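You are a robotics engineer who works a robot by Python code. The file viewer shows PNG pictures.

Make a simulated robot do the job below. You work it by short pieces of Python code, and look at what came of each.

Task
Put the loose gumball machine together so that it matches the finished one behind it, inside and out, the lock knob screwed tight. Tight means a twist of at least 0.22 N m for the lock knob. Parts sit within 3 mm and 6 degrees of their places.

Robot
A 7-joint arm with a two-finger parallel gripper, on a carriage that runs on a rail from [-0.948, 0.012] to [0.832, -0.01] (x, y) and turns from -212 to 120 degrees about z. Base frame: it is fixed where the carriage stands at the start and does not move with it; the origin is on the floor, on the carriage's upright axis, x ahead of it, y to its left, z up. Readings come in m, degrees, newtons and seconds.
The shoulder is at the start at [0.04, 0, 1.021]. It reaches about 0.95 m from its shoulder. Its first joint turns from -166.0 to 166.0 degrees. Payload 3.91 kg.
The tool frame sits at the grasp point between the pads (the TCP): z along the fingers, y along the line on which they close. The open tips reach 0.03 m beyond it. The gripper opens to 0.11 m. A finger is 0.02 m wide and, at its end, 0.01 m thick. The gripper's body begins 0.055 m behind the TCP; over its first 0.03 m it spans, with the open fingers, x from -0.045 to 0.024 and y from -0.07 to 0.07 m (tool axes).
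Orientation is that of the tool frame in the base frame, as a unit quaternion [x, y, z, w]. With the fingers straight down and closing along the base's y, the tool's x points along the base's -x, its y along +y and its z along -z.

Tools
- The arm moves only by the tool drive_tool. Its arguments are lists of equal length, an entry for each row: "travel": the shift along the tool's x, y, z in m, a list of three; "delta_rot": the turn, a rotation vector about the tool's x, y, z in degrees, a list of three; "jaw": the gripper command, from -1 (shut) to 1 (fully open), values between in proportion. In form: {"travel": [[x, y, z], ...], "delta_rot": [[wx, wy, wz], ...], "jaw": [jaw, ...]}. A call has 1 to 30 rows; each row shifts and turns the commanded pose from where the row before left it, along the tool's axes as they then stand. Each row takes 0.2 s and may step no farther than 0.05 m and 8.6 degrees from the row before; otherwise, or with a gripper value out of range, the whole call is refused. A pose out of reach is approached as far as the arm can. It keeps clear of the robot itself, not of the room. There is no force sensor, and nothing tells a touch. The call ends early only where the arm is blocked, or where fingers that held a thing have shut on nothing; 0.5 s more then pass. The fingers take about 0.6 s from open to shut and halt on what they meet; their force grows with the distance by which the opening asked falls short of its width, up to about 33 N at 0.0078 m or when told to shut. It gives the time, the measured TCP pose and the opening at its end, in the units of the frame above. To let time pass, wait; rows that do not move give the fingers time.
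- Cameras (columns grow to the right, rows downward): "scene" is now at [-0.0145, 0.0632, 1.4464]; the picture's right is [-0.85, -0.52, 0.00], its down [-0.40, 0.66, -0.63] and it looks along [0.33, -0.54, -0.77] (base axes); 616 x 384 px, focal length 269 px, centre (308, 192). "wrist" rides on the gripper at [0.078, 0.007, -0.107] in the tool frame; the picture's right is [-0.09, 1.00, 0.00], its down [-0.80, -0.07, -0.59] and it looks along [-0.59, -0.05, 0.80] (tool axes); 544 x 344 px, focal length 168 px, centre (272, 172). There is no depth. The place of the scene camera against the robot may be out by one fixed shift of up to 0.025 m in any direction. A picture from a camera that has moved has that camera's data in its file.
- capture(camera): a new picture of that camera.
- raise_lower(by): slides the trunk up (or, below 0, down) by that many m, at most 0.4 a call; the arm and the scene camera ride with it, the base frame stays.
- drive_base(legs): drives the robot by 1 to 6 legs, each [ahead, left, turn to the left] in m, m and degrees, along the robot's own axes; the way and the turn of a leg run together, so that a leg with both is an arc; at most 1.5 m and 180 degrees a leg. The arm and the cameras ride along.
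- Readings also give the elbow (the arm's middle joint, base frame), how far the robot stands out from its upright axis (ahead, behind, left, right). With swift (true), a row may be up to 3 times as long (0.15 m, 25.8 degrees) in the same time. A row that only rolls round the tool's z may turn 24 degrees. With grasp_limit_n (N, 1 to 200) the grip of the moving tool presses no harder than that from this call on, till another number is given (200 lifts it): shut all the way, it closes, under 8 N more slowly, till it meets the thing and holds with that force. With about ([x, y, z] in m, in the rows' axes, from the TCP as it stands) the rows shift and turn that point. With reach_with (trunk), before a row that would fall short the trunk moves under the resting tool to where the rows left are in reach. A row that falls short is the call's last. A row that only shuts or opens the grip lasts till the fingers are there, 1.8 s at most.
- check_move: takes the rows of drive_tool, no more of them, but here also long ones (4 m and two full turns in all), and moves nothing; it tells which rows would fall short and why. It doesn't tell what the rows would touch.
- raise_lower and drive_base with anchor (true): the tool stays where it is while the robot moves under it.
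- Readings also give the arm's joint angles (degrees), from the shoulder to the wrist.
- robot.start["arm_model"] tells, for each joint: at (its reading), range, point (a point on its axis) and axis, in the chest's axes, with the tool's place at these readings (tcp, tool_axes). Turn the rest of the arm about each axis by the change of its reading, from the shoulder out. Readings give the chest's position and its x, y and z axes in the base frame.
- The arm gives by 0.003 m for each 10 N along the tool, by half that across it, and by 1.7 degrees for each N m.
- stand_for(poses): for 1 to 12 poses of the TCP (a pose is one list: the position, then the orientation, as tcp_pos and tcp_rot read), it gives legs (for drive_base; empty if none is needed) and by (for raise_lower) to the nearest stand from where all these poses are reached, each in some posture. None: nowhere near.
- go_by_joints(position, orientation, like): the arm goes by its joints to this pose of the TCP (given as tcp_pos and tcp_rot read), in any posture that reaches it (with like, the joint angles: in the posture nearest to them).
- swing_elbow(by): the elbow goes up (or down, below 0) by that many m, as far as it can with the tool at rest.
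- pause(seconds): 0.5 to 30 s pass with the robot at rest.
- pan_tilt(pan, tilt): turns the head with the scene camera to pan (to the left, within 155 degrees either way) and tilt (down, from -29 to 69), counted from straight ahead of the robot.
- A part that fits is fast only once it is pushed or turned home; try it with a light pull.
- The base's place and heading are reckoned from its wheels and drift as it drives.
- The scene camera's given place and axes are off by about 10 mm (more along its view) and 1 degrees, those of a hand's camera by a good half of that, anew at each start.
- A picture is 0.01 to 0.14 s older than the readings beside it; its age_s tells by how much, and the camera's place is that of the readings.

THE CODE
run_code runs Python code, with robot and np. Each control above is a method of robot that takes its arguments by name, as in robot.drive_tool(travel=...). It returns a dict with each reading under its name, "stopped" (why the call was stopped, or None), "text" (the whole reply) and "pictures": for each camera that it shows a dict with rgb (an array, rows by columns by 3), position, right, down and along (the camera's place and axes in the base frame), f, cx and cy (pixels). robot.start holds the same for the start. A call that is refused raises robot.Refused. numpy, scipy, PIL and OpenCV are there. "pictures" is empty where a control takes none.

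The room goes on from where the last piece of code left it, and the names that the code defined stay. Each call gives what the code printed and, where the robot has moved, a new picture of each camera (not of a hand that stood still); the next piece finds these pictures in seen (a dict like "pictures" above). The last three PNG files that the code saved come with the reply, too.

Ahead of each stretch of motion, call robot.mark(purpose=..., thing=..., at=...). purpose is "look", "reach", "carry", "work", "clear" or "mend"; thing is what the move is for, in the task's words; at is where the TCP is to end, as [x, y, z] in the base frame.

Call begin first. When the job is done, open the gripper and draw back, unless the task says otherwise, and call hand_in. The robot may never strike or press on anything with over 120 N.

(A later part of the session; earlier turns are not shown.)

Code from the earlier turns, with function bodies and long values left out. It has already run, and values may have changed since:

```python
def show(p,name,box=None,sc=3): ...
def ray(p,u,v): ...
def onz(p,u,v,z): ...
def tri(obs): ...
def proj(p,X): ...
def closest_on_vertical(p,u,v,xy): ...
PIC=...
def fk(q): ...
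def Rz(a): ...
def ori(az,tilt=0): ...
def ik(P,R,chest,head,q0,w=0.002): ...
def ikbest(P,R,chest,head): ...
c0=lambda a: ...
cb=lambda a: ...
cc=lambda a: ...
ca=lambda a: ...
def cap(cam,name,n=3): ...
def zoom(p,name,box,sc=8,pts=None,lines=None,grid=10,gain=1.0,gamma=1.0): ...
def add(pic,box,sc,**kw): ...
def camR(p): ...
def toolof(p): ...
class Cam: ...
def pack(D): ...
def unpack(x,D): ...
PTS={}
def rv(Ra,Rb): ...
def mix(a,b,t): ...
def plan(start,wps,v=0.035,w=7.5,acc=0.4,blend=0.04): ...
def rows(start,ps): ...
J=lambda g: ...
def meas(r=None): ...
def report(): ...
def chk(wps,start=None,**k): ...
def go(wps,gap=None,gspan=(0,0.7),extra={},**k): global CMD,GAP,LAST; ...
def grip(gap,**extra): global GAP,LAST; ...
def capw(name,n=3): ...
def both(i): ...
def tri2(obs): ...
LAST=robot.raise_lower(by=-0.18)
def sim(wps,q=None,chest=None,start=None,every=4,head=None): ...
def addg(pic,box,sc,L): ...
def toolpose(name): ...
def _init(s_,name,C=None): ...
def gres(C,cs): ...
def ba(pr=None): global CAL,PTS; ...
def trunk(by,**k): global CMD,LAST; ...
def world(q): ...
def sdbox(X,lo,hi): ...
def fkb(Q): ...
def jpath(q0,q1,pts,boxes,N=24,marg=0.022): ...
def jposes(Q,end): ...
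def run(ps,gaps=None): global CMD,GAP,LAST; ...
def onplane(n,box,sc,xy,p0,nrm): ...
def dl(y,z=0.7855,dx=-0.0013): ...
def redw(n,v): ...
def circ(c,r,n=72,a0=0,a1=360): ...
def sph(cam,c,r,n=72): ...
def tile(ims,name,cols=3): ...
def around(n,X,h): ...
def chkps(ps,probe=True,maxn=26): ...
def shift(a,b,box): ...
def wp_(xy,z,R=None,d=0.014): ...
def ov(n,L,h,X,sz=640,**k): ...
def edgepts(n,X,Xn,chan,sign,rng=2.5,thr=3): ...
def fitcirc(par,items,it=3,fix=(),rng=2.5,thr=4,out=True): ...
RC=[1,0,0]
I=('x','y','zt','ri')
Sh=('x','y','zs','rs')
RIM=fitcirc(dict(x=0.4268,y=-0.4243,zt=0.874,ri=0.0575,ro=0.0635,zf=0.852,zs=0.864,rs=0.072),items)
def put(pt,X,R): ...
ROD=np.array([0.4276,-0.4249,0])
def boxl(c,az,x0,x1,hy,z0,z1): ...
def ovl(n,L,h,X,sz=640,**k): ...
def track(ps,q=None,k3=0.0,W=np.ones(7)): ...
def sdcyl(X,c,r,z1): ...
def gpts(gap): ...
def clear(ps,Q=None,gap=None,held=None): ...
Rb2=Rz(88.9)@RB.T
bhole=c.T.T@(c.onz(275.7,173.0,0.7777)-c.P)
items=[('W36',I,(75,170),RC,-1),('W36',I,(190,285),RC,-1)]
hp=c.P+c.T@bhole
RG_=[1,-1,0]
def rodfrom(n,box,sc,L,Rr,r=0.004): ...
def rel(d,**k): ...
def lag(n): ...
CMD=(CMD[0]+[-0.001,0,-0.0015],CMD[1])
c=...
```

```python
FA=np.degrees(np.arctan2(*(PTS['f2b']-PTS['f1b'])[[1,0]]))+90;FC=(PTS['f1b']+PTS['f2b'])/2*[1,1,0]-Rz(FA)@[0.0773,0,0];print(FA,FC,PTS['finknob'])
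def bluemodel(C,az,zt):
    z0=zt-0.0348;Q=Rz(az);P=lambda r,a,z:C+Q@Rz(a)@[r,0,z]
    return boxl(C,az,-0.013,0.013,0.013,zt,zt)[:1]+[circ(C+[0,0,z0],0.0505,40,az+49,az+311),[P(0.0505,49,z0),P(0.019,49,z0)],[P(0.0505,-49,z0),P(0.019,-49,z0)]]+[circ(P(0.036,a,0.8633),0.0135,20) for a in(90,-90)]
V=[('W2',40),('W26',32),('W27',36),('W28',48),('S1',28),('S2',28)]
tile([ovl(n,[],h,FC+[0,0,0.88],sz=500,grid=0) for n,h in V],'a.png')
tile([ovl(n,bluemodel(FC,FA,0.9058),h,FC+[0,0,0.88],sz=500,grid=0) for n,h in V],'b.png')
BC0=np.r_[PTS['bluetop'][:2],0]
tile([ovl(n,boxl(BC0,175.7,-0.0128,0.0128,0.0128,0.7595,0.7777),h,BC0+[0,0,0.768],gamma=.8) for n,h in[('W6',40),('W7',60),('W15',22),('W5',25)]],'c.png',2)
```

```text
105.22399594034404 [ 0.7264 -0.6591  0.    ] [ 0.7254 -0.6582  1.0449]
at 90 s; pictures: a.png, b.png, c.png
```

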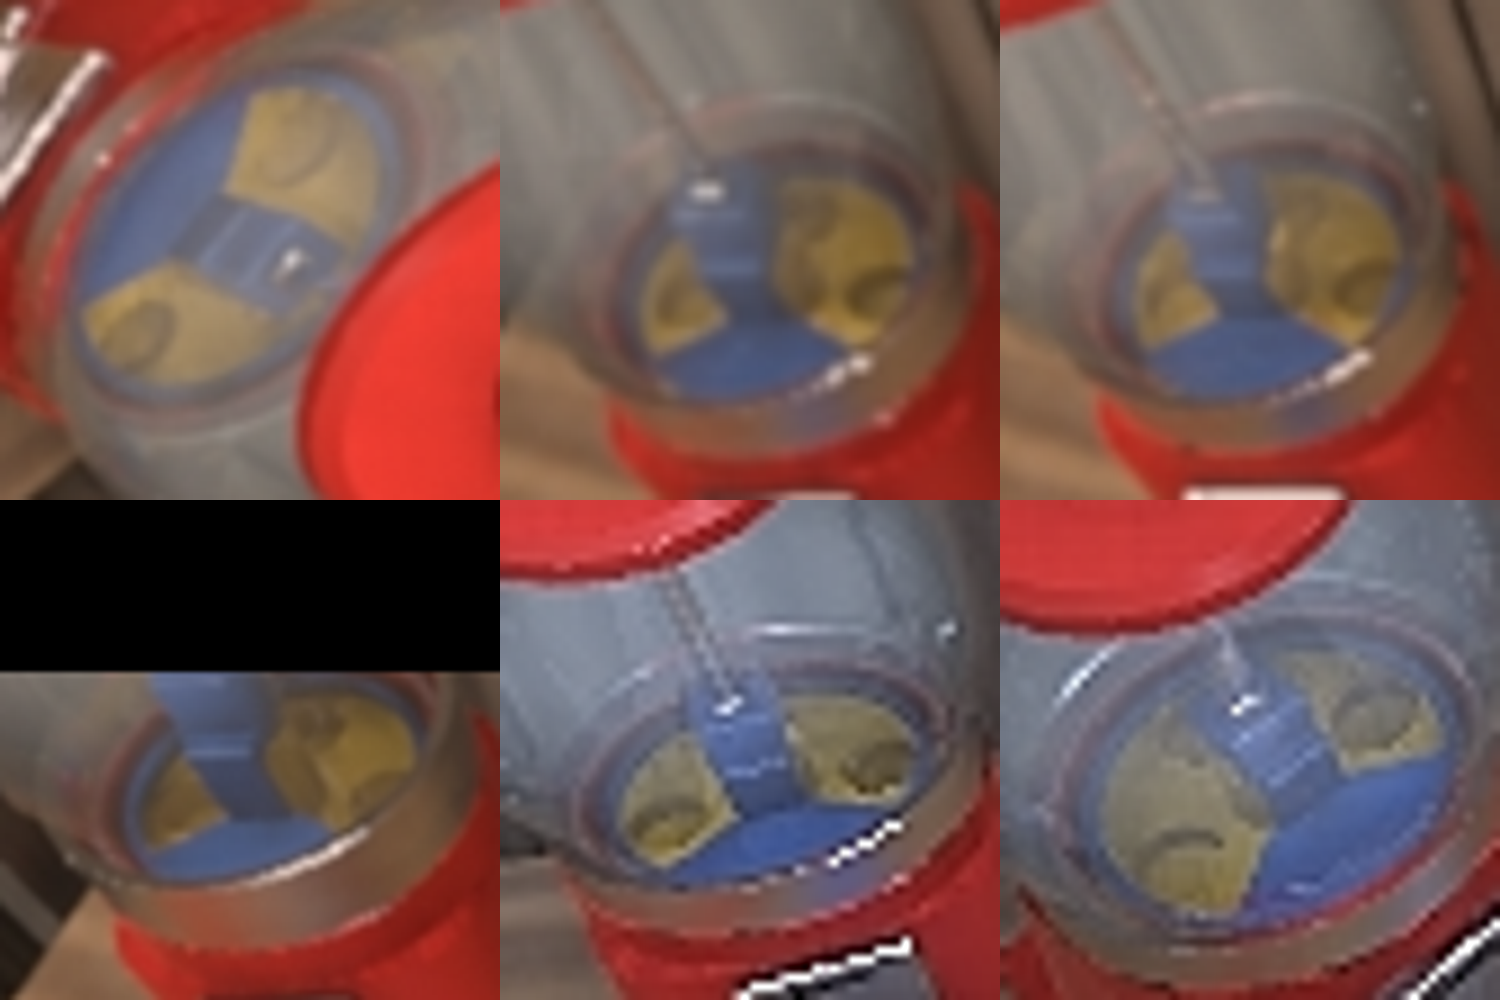

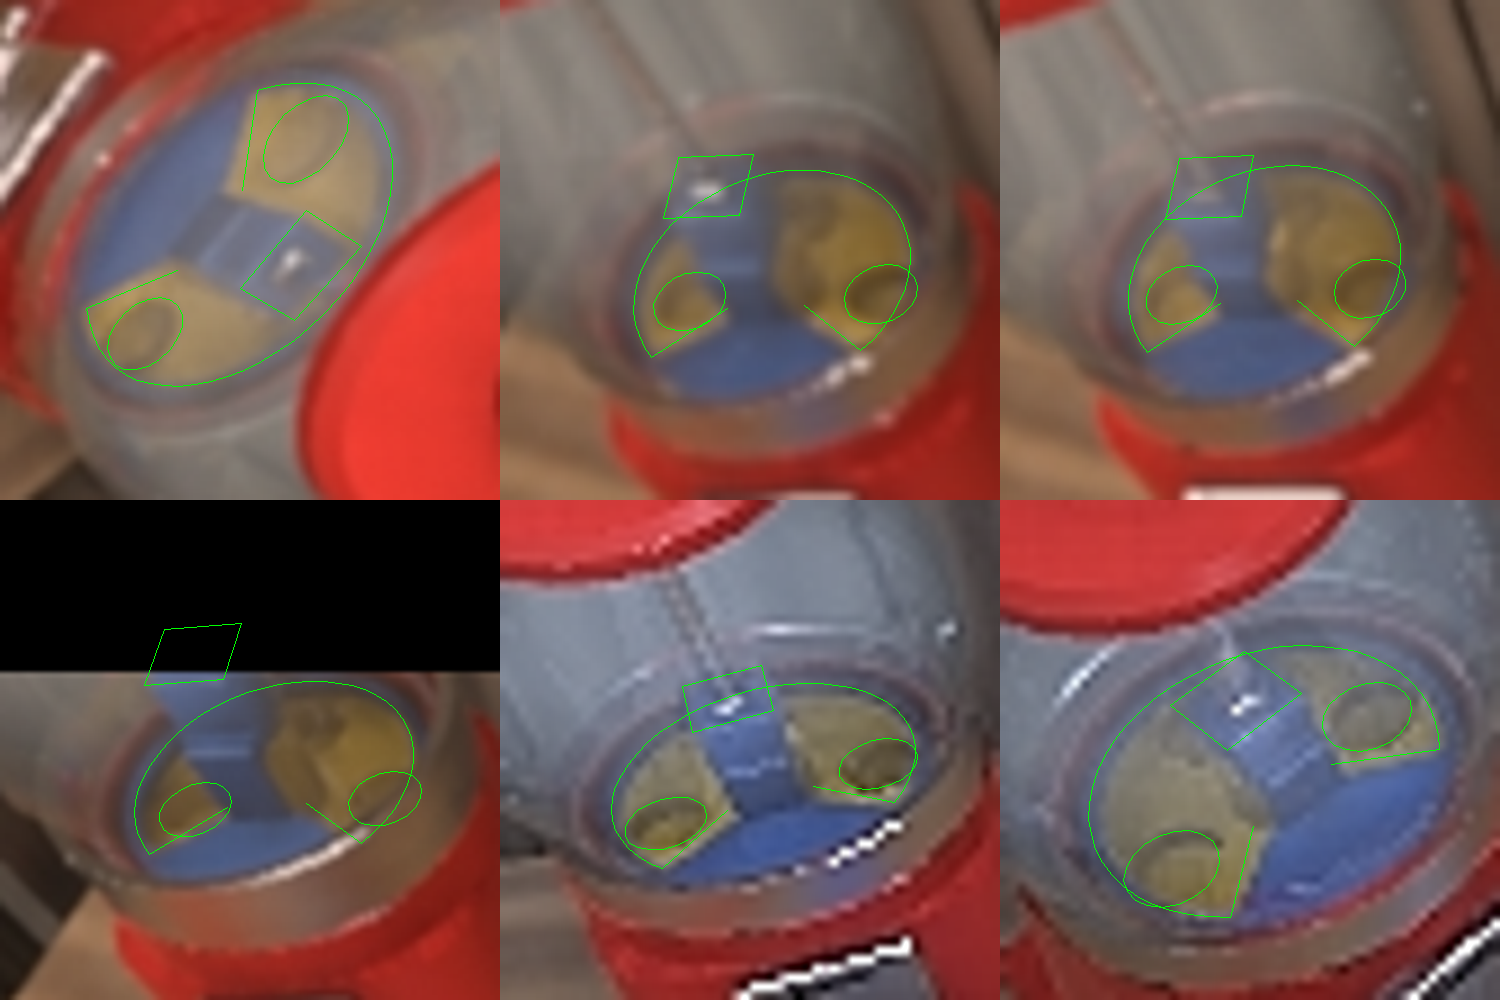

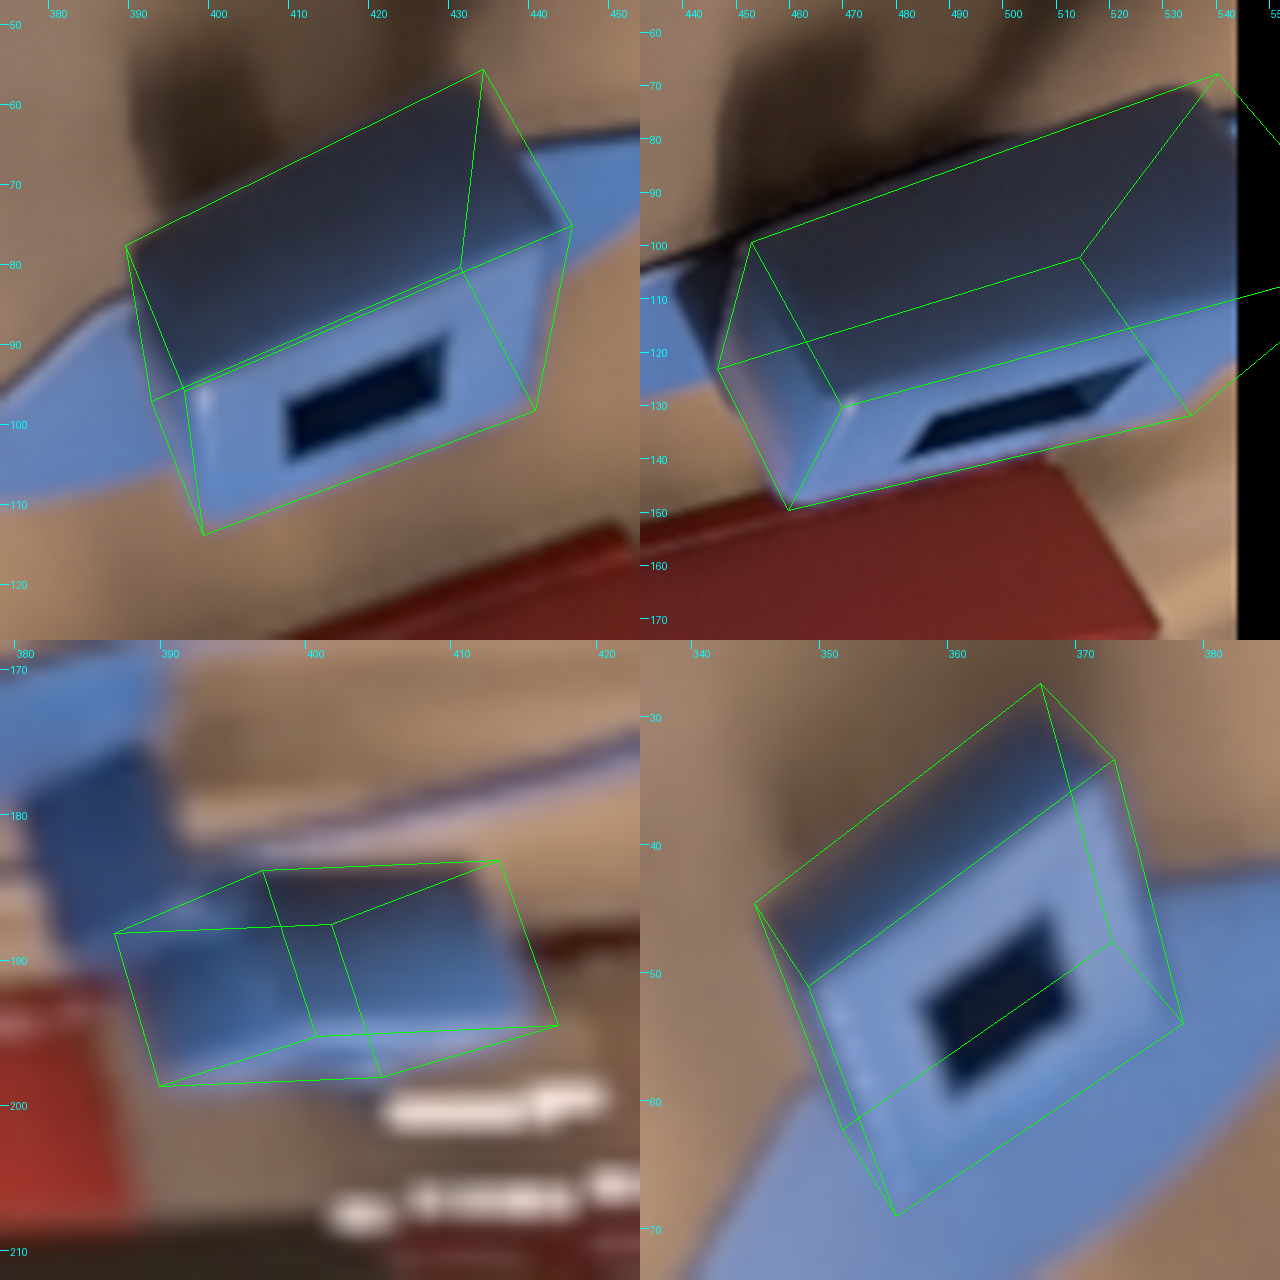

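```python
RGc,_=tri2([('W36',89,160),('S21',448.3,231.5),('S1',421,230)]);print(RGc,_)
RG0=np.r_[RGc[:2],0]
V=[('W38',48),('W36',45),('W14',60),('W10',60),('W18',70),('S21',30)]
tile([ovl(n,[],h,RG0+[0,0,0.75],sz=500,gamma=.8) for n,h in V],'a.png')
L=[circ(RG0+[0,0,0.7615],0.0675),circ(RG0+[0,0,0.7615],0.0635),circ(RG0+[0,0,0.7415],0.0675)]
tile([ov(n,L,h,RG0+[0,0,0.75],sz=500,gamma=.8) for n,h in V],'b.png')
L=[circ(FC+[0,0,0.885],0.0675),circ(FC+[0,0,0.865],0.0675),circ(FC+[0,0,0.865],0.073)]
tile([ov(n,L,h,FC+[0,0,0.875],sz=500,gamma=.8) for n,h in[('W2',50),('W26',36),('W28',55),('W29',60),('S1',30)]]+[zoom(PIC['W31'],None,(0,200,144,344),3.47,pts=np.vstack([Cam('W31').proj(l) for l in L]))],'c.png')
```

```text
[ 0.0318 -0.3236  0.7539] [0.0003, 0.0013, 0.0011]
at 90 s; pictures: a.png, b.png, c.png
```

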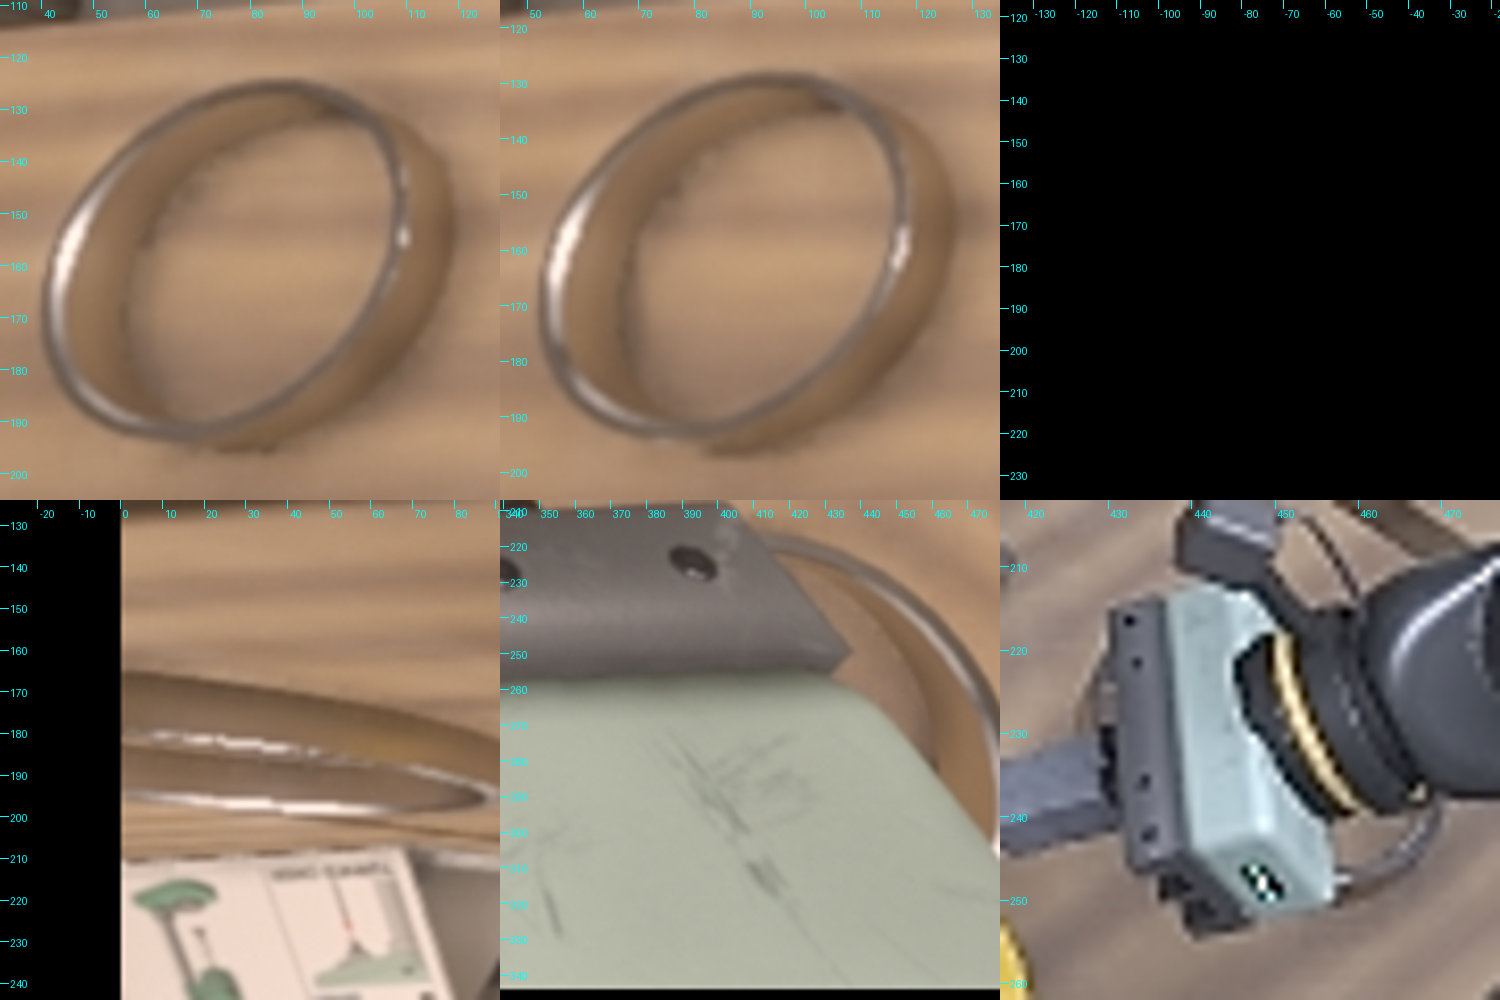

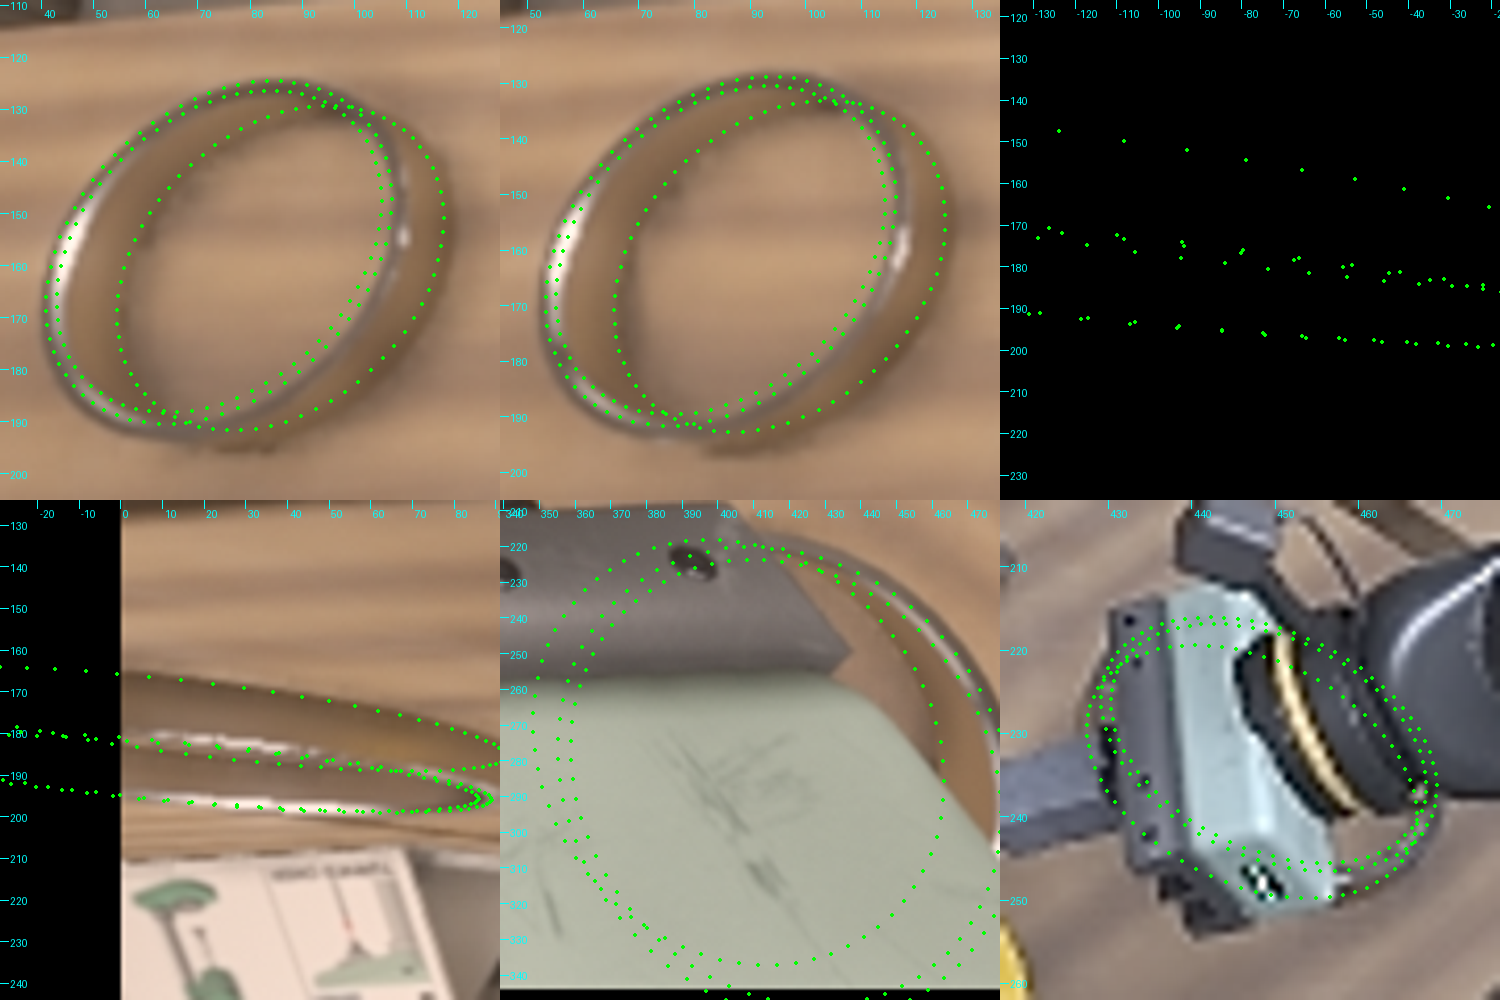

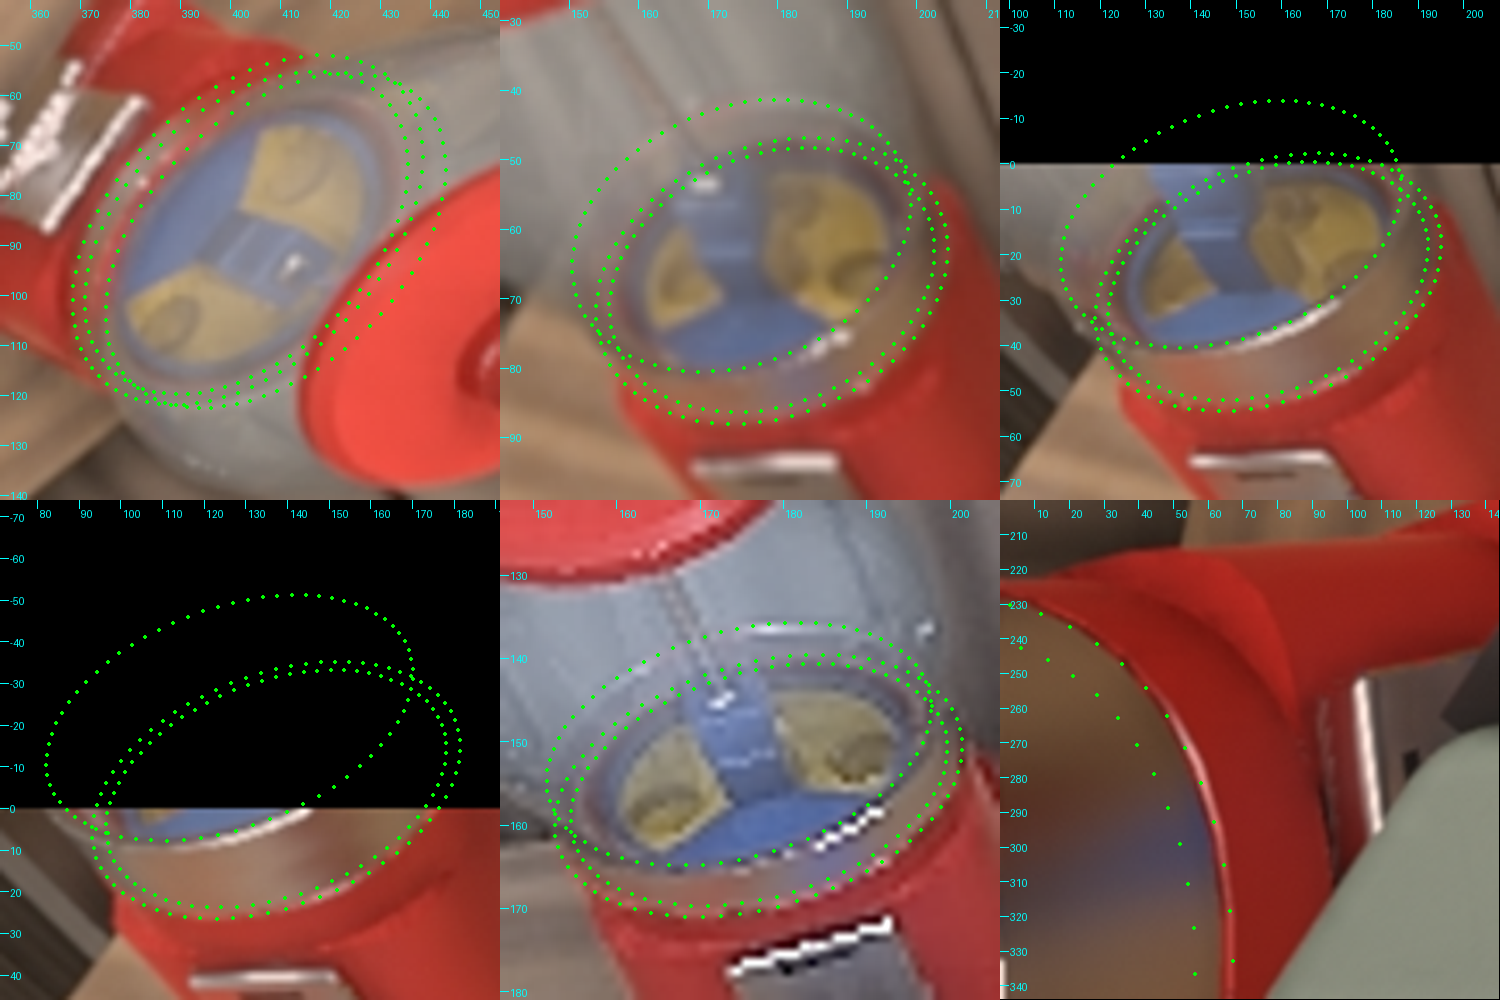

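```python
RG0=np.array([0.034,-0.3267,0]);Rr=ori(90,0)
u=(CMD[0]+[0,0,0.0075],CMD[1]);C0=CMD;CMD=u
wps=[(u[0]+[0,-0.045,0.045],u[1],0.015,0.02),([0.345,-0.47,0.985],ori(90,25),None,0.07),([0.302,-0.335,0.93],Rr)]
pp=plan(CMD,wps);Q=track(pp);print(Q[-1].round());clear(pp[2:],Q[2:],0.04);CMD=C0
ok=chkps([u]+pp,probe=False)
if ok:
    robot.mark(purpose='clear',thing='blue cover',at=wps[0][0].tolist())
    run([(C0[0]+[0,0,0.0055],C0[1]),(C0[0]+[0,0,0.0055],C0[1]),u,u],[0,0.042,0.042,0.042]);capw('W39')
    zoom(PIC['W39'],'a.png',(195,100,355,220),8)
```

```text
[ 29.  39.  29. 108. -28.  40. -29.]
hand {'rod': (0.016, 0), 'body': (0.038, 0), 'foot': (0.072, 10), 'fin': (0.179, 1), 'finfoot': (0.211, 0), 'globe': (0.12, 0), 'table': (0.158, 10), 'wall': (0.202, 2)}
arm {'rod': (0.078, 6), 'body': (0.131, 0), 'foot': (0.167, 0), 'fin': (0.176, 0), 'finfoot': (0.25, 0), 'globe': (0.153, 0), 'table': (0.252, 0), 'wall': (0.13, 1)}
14 every row is in reach
t 90.6 stop None tcp [ 0.4255 -0.4305  0.9131] err mm [-1.6  0.  -1.8] rot err(base) [0.05 0.09 0.11] gap 0.0423 q [-8.5, 59.6, 19.0, 79.7, -31.3, 94.2, -6.4] chest [0.7226, -0.0085, 1.1176]
W39 cam-derived err mm [-1.8  1.3 -1.1] [0.08 0.17 0.05]
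at 91 s; pictures: scene, wrist, a.png
```

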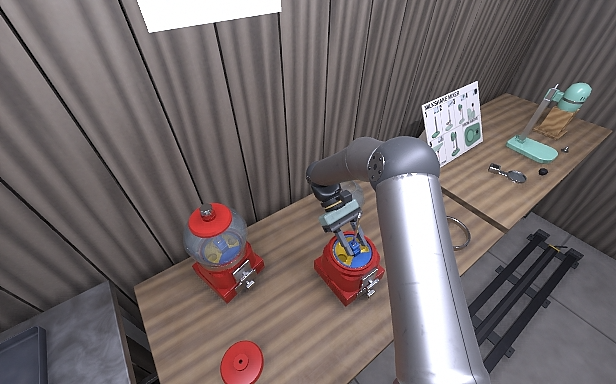

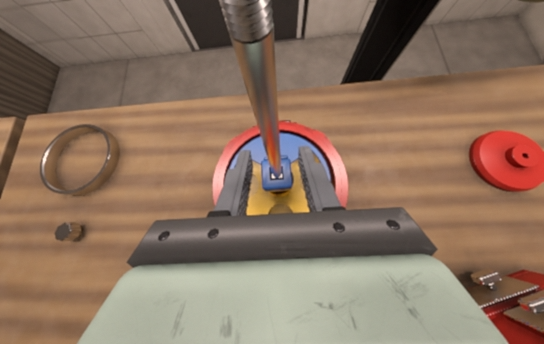

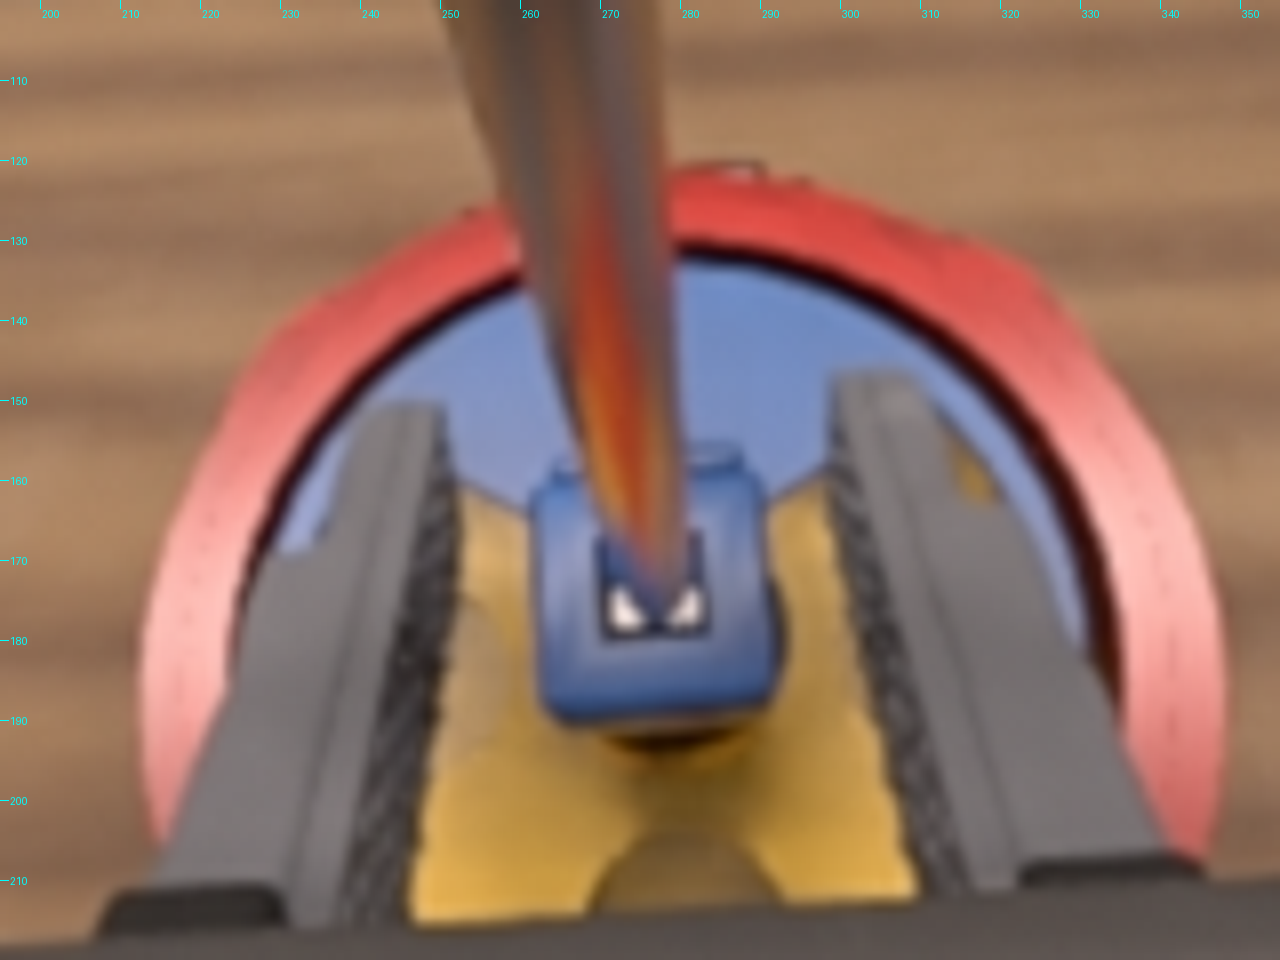

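```python
robot.mark(purpose='reach',thing='metal ring',at=[0.102,-0.327,0.779])
go(wps,gap=0.03,gspan=(0.4,1));both(40)
def base(dx):
    global LAST,CMD
    b0=np.array(LAST['robot x, y, heading']);d=Rz(-b0[2])@[dx,-0.01236*dx,0];LAST=robot.drive_base(legs=[[d[0],d[1],0]]);b1=np.array(LAST['robot x, y, heading']);print(b0,b1)
    Qz=Rz(b1[2]-b0[2]);CMD=(np.r_[b1[:2],0]+Qz@(CMD[0]-np.r_[b0[:2],0]),Qz@CMD[1]);report()
if not LAST['stopped']:
    base(-0.2);both(41)
    show(PIC['W40'],'a.png',None,2.5);show(PIC['W41'],'b.png',None,2.5);show(PIC['S41'],'c.png',None,2.5)
```

```text
13 rows t 93.6 stop None tcp [ 0.3013 -0.3349  0.9291] err mm [-0.7  0.1 -0.9] rot err(base) [-0.08  0.08  0.  ] gap 0.0318 q [28.3, 38.8, 28.0, 108.7, -27.9, 39.2, -29.9] chest [0.7227, -0.0085, 1.1179]
W40 cam-derived err mm [-0.4 -0.2 -2.1] [-0.06  0.18  0.14]
[   0.721    -0.0087 -136.2   ] [   0.5183   -0.0045 -136.3   ]
t 95.3 stop None tcp [ 0.0972 -0.3344  0.9287] err mm [-1.5 -4.3 -1.3] rot err(base) [0.16 0.16 0.26] gap 0.0318 q [28.3, 38.9, 28.0, 108.6, -27.9, 39.4, -29.9] chest [0.5173, -0.0066, 1.1175]
W41 cam-derived err mm [-2.2 -4.4 -1.1] [-0.01  0.11  0.26]
at 95 s; pictures: scene, wrist, a.png, b.png, c.png
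```

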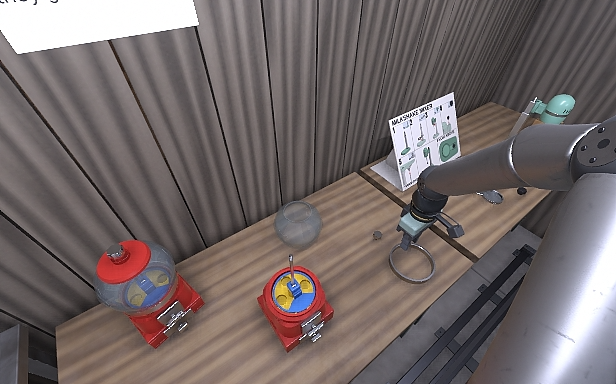

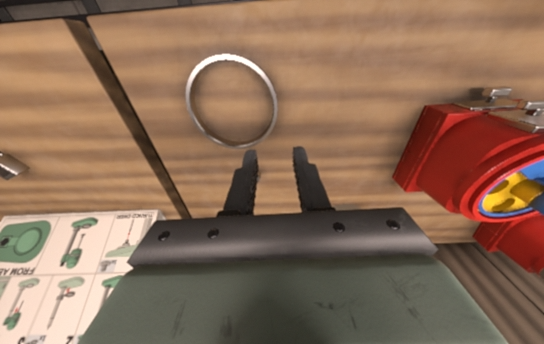

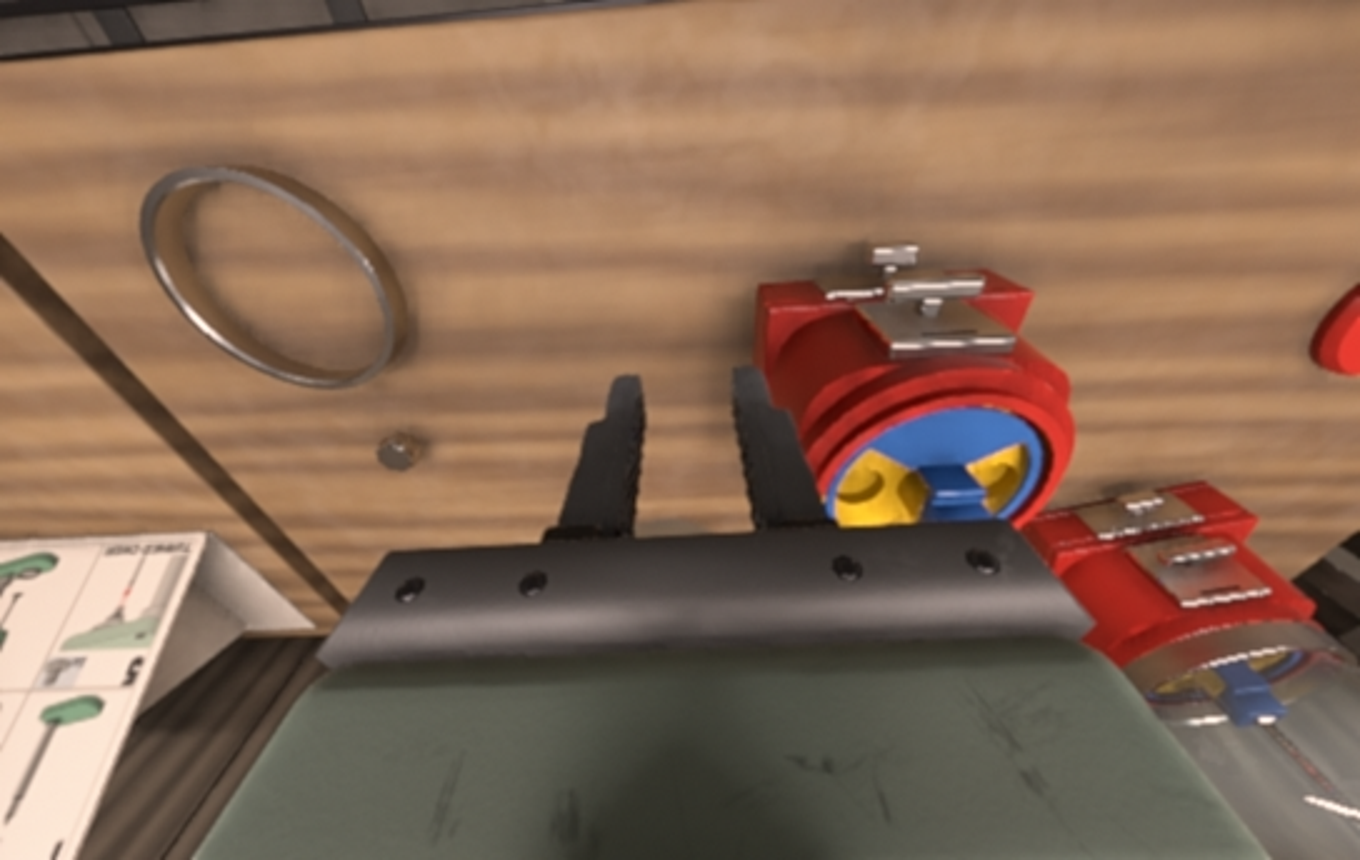

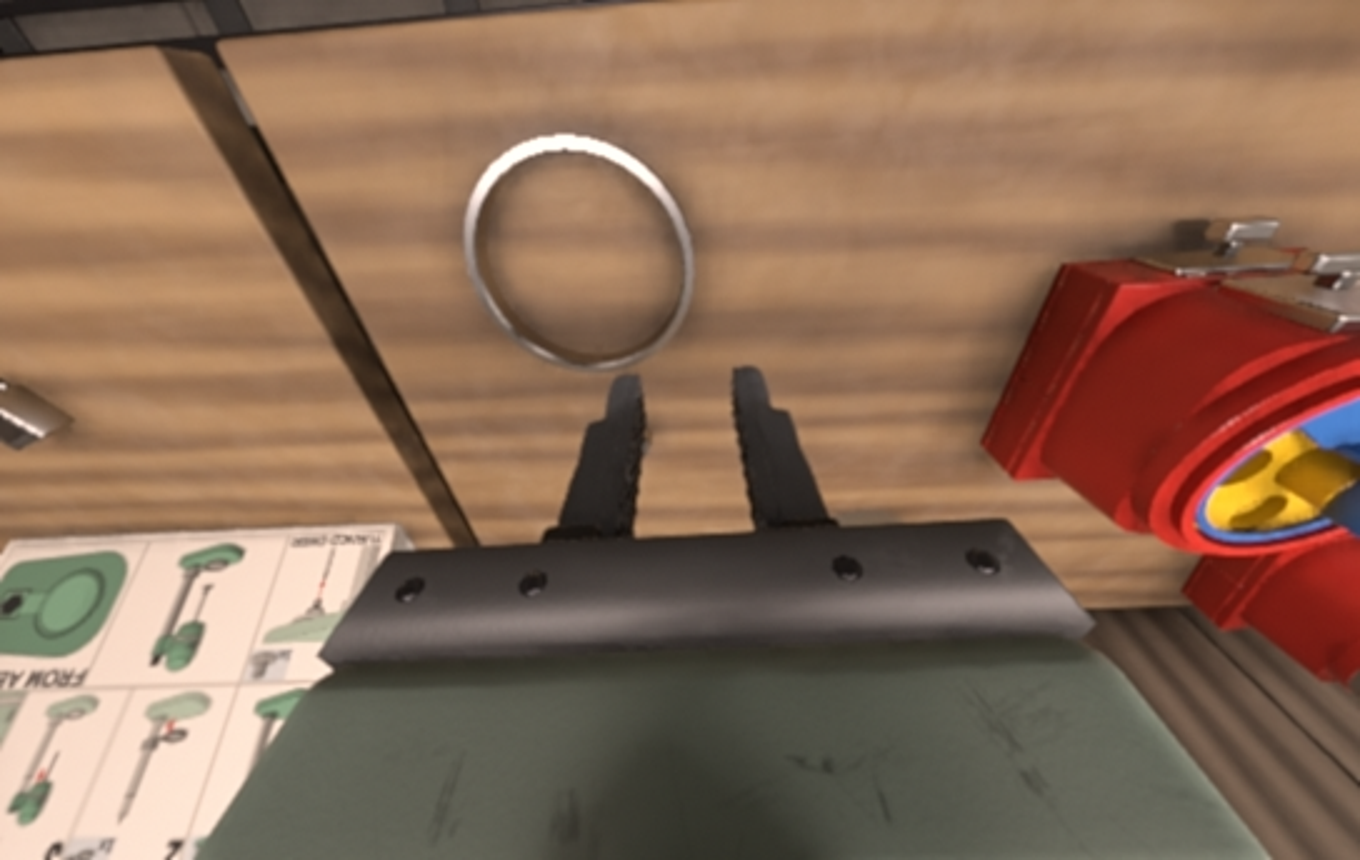

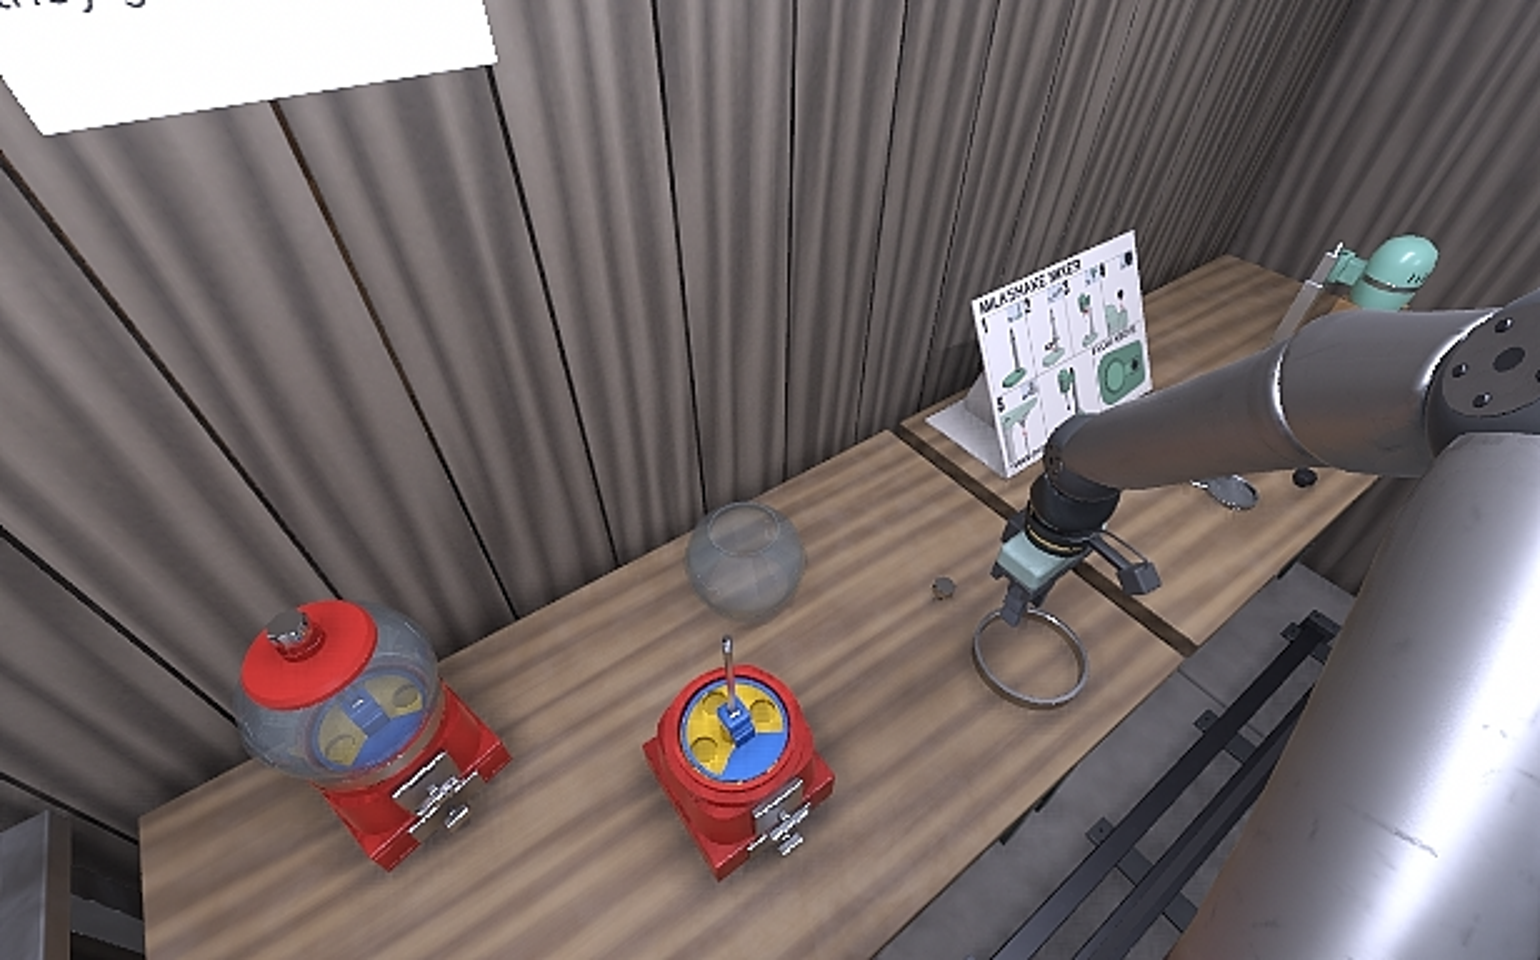

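```python
c=Cam('S41');print(c.o,[onplane('S41',(0,0),2.5,a,[0,-0.80,0],[0,1,0]) for a in[(45,135),(497,63)]])
robot.mark(purpose='look',thing='notice above the gumball machines',at=LAST['tcp_pos'])
LAST=robot.pan_tilt(pan=35,tilt=27);cap('scene','S42');show(PIC['S42'],'a.png',None,2.5)
```

```text
[ 0.5847 -0.1516  1.5398] [array([ 0.6815, -0.8   ,  1.3923]), array([ 0.3841, -0.8   ,  1.3914])]
at 97 s; pictures: scene, wrist, a.png
```

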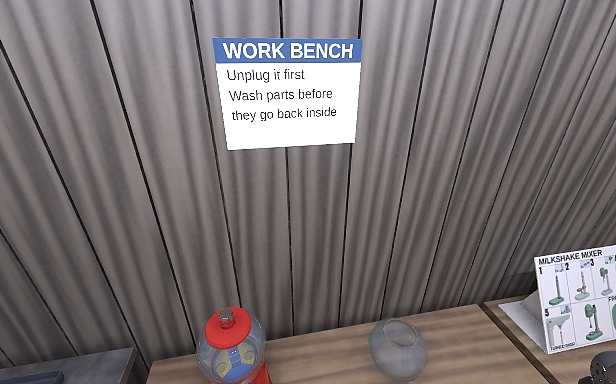

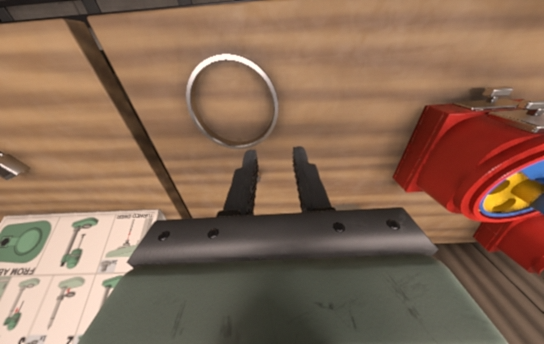

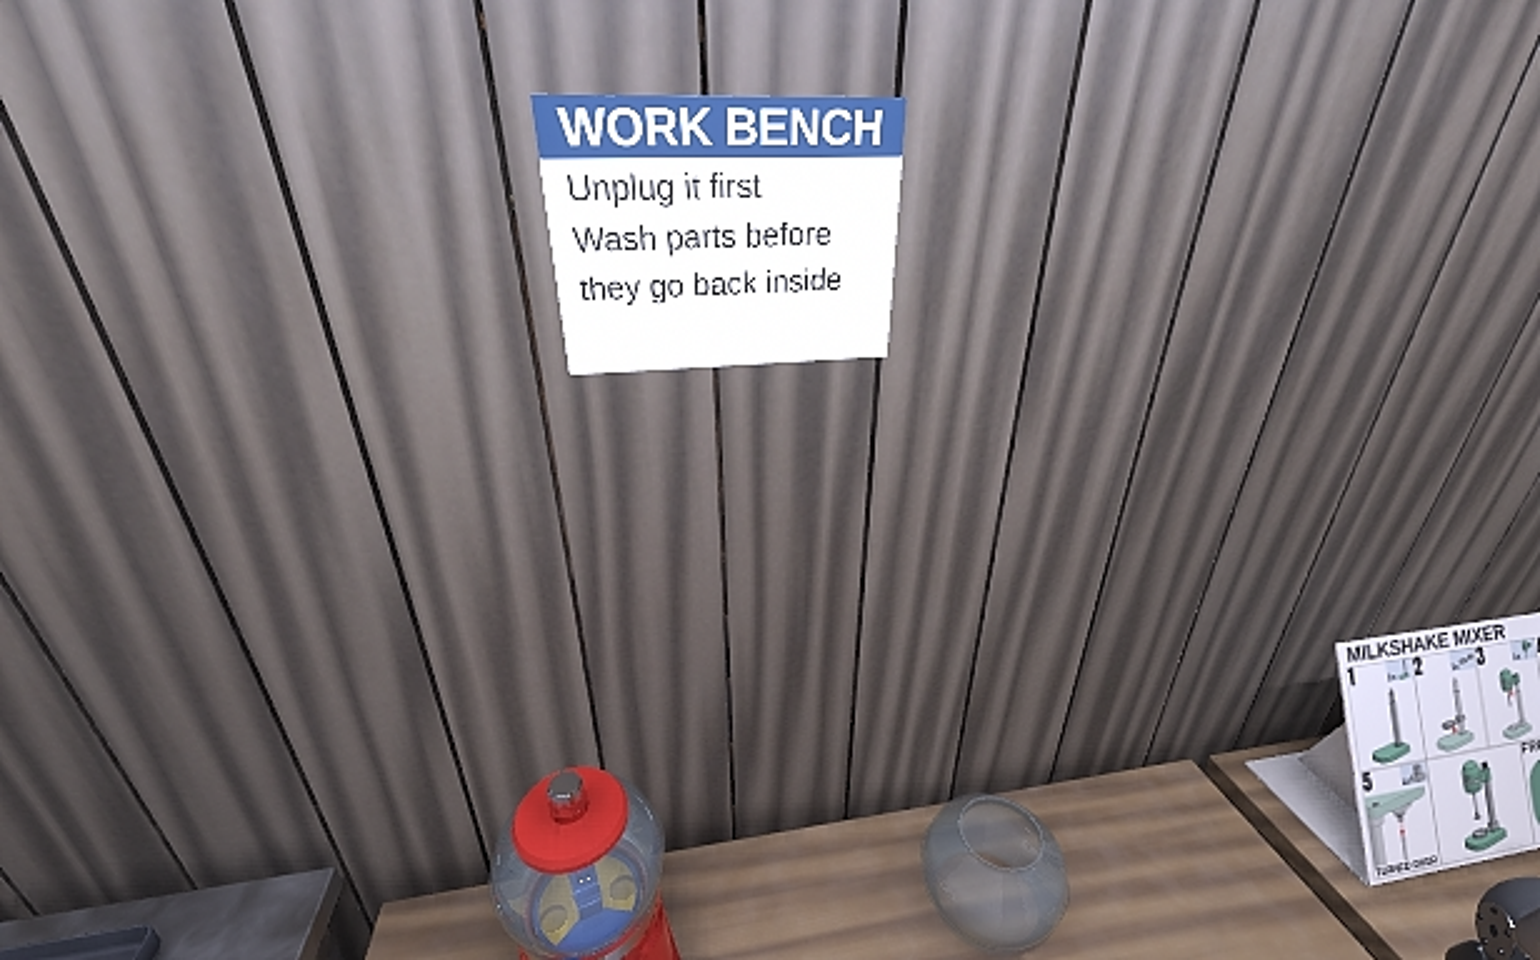

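```python
robot.mark(purpose='look',thing='loose gumball machine',at=LAST['tcp_pos'])
LAST=robot.pan_tilt(pan=22,tilt=56);both(43)
zoom(PIC['W41'],'a.png',(385,80,544,230),7,pts=[Cam('W41').proj(PTS[k]) for k in('c1b','c1t','c4b','c4t','c2b')])
zoom(PIC['W40'],'b.png',(290,90,440,220),7,pts=[Cam('W40').proj(PTS[k]) for k in('c1b','c1t','c2t','c2b')])
zoom(PIC['W41'],'c.png',(175,45,295,160),9)
```

```text
W43 cam-derived err mm [-2.5 -4.5  0.2] [0.01 0.07 0.27]
at 98 s; pictures: scene, wrist, a.png, b.png, c.png
```

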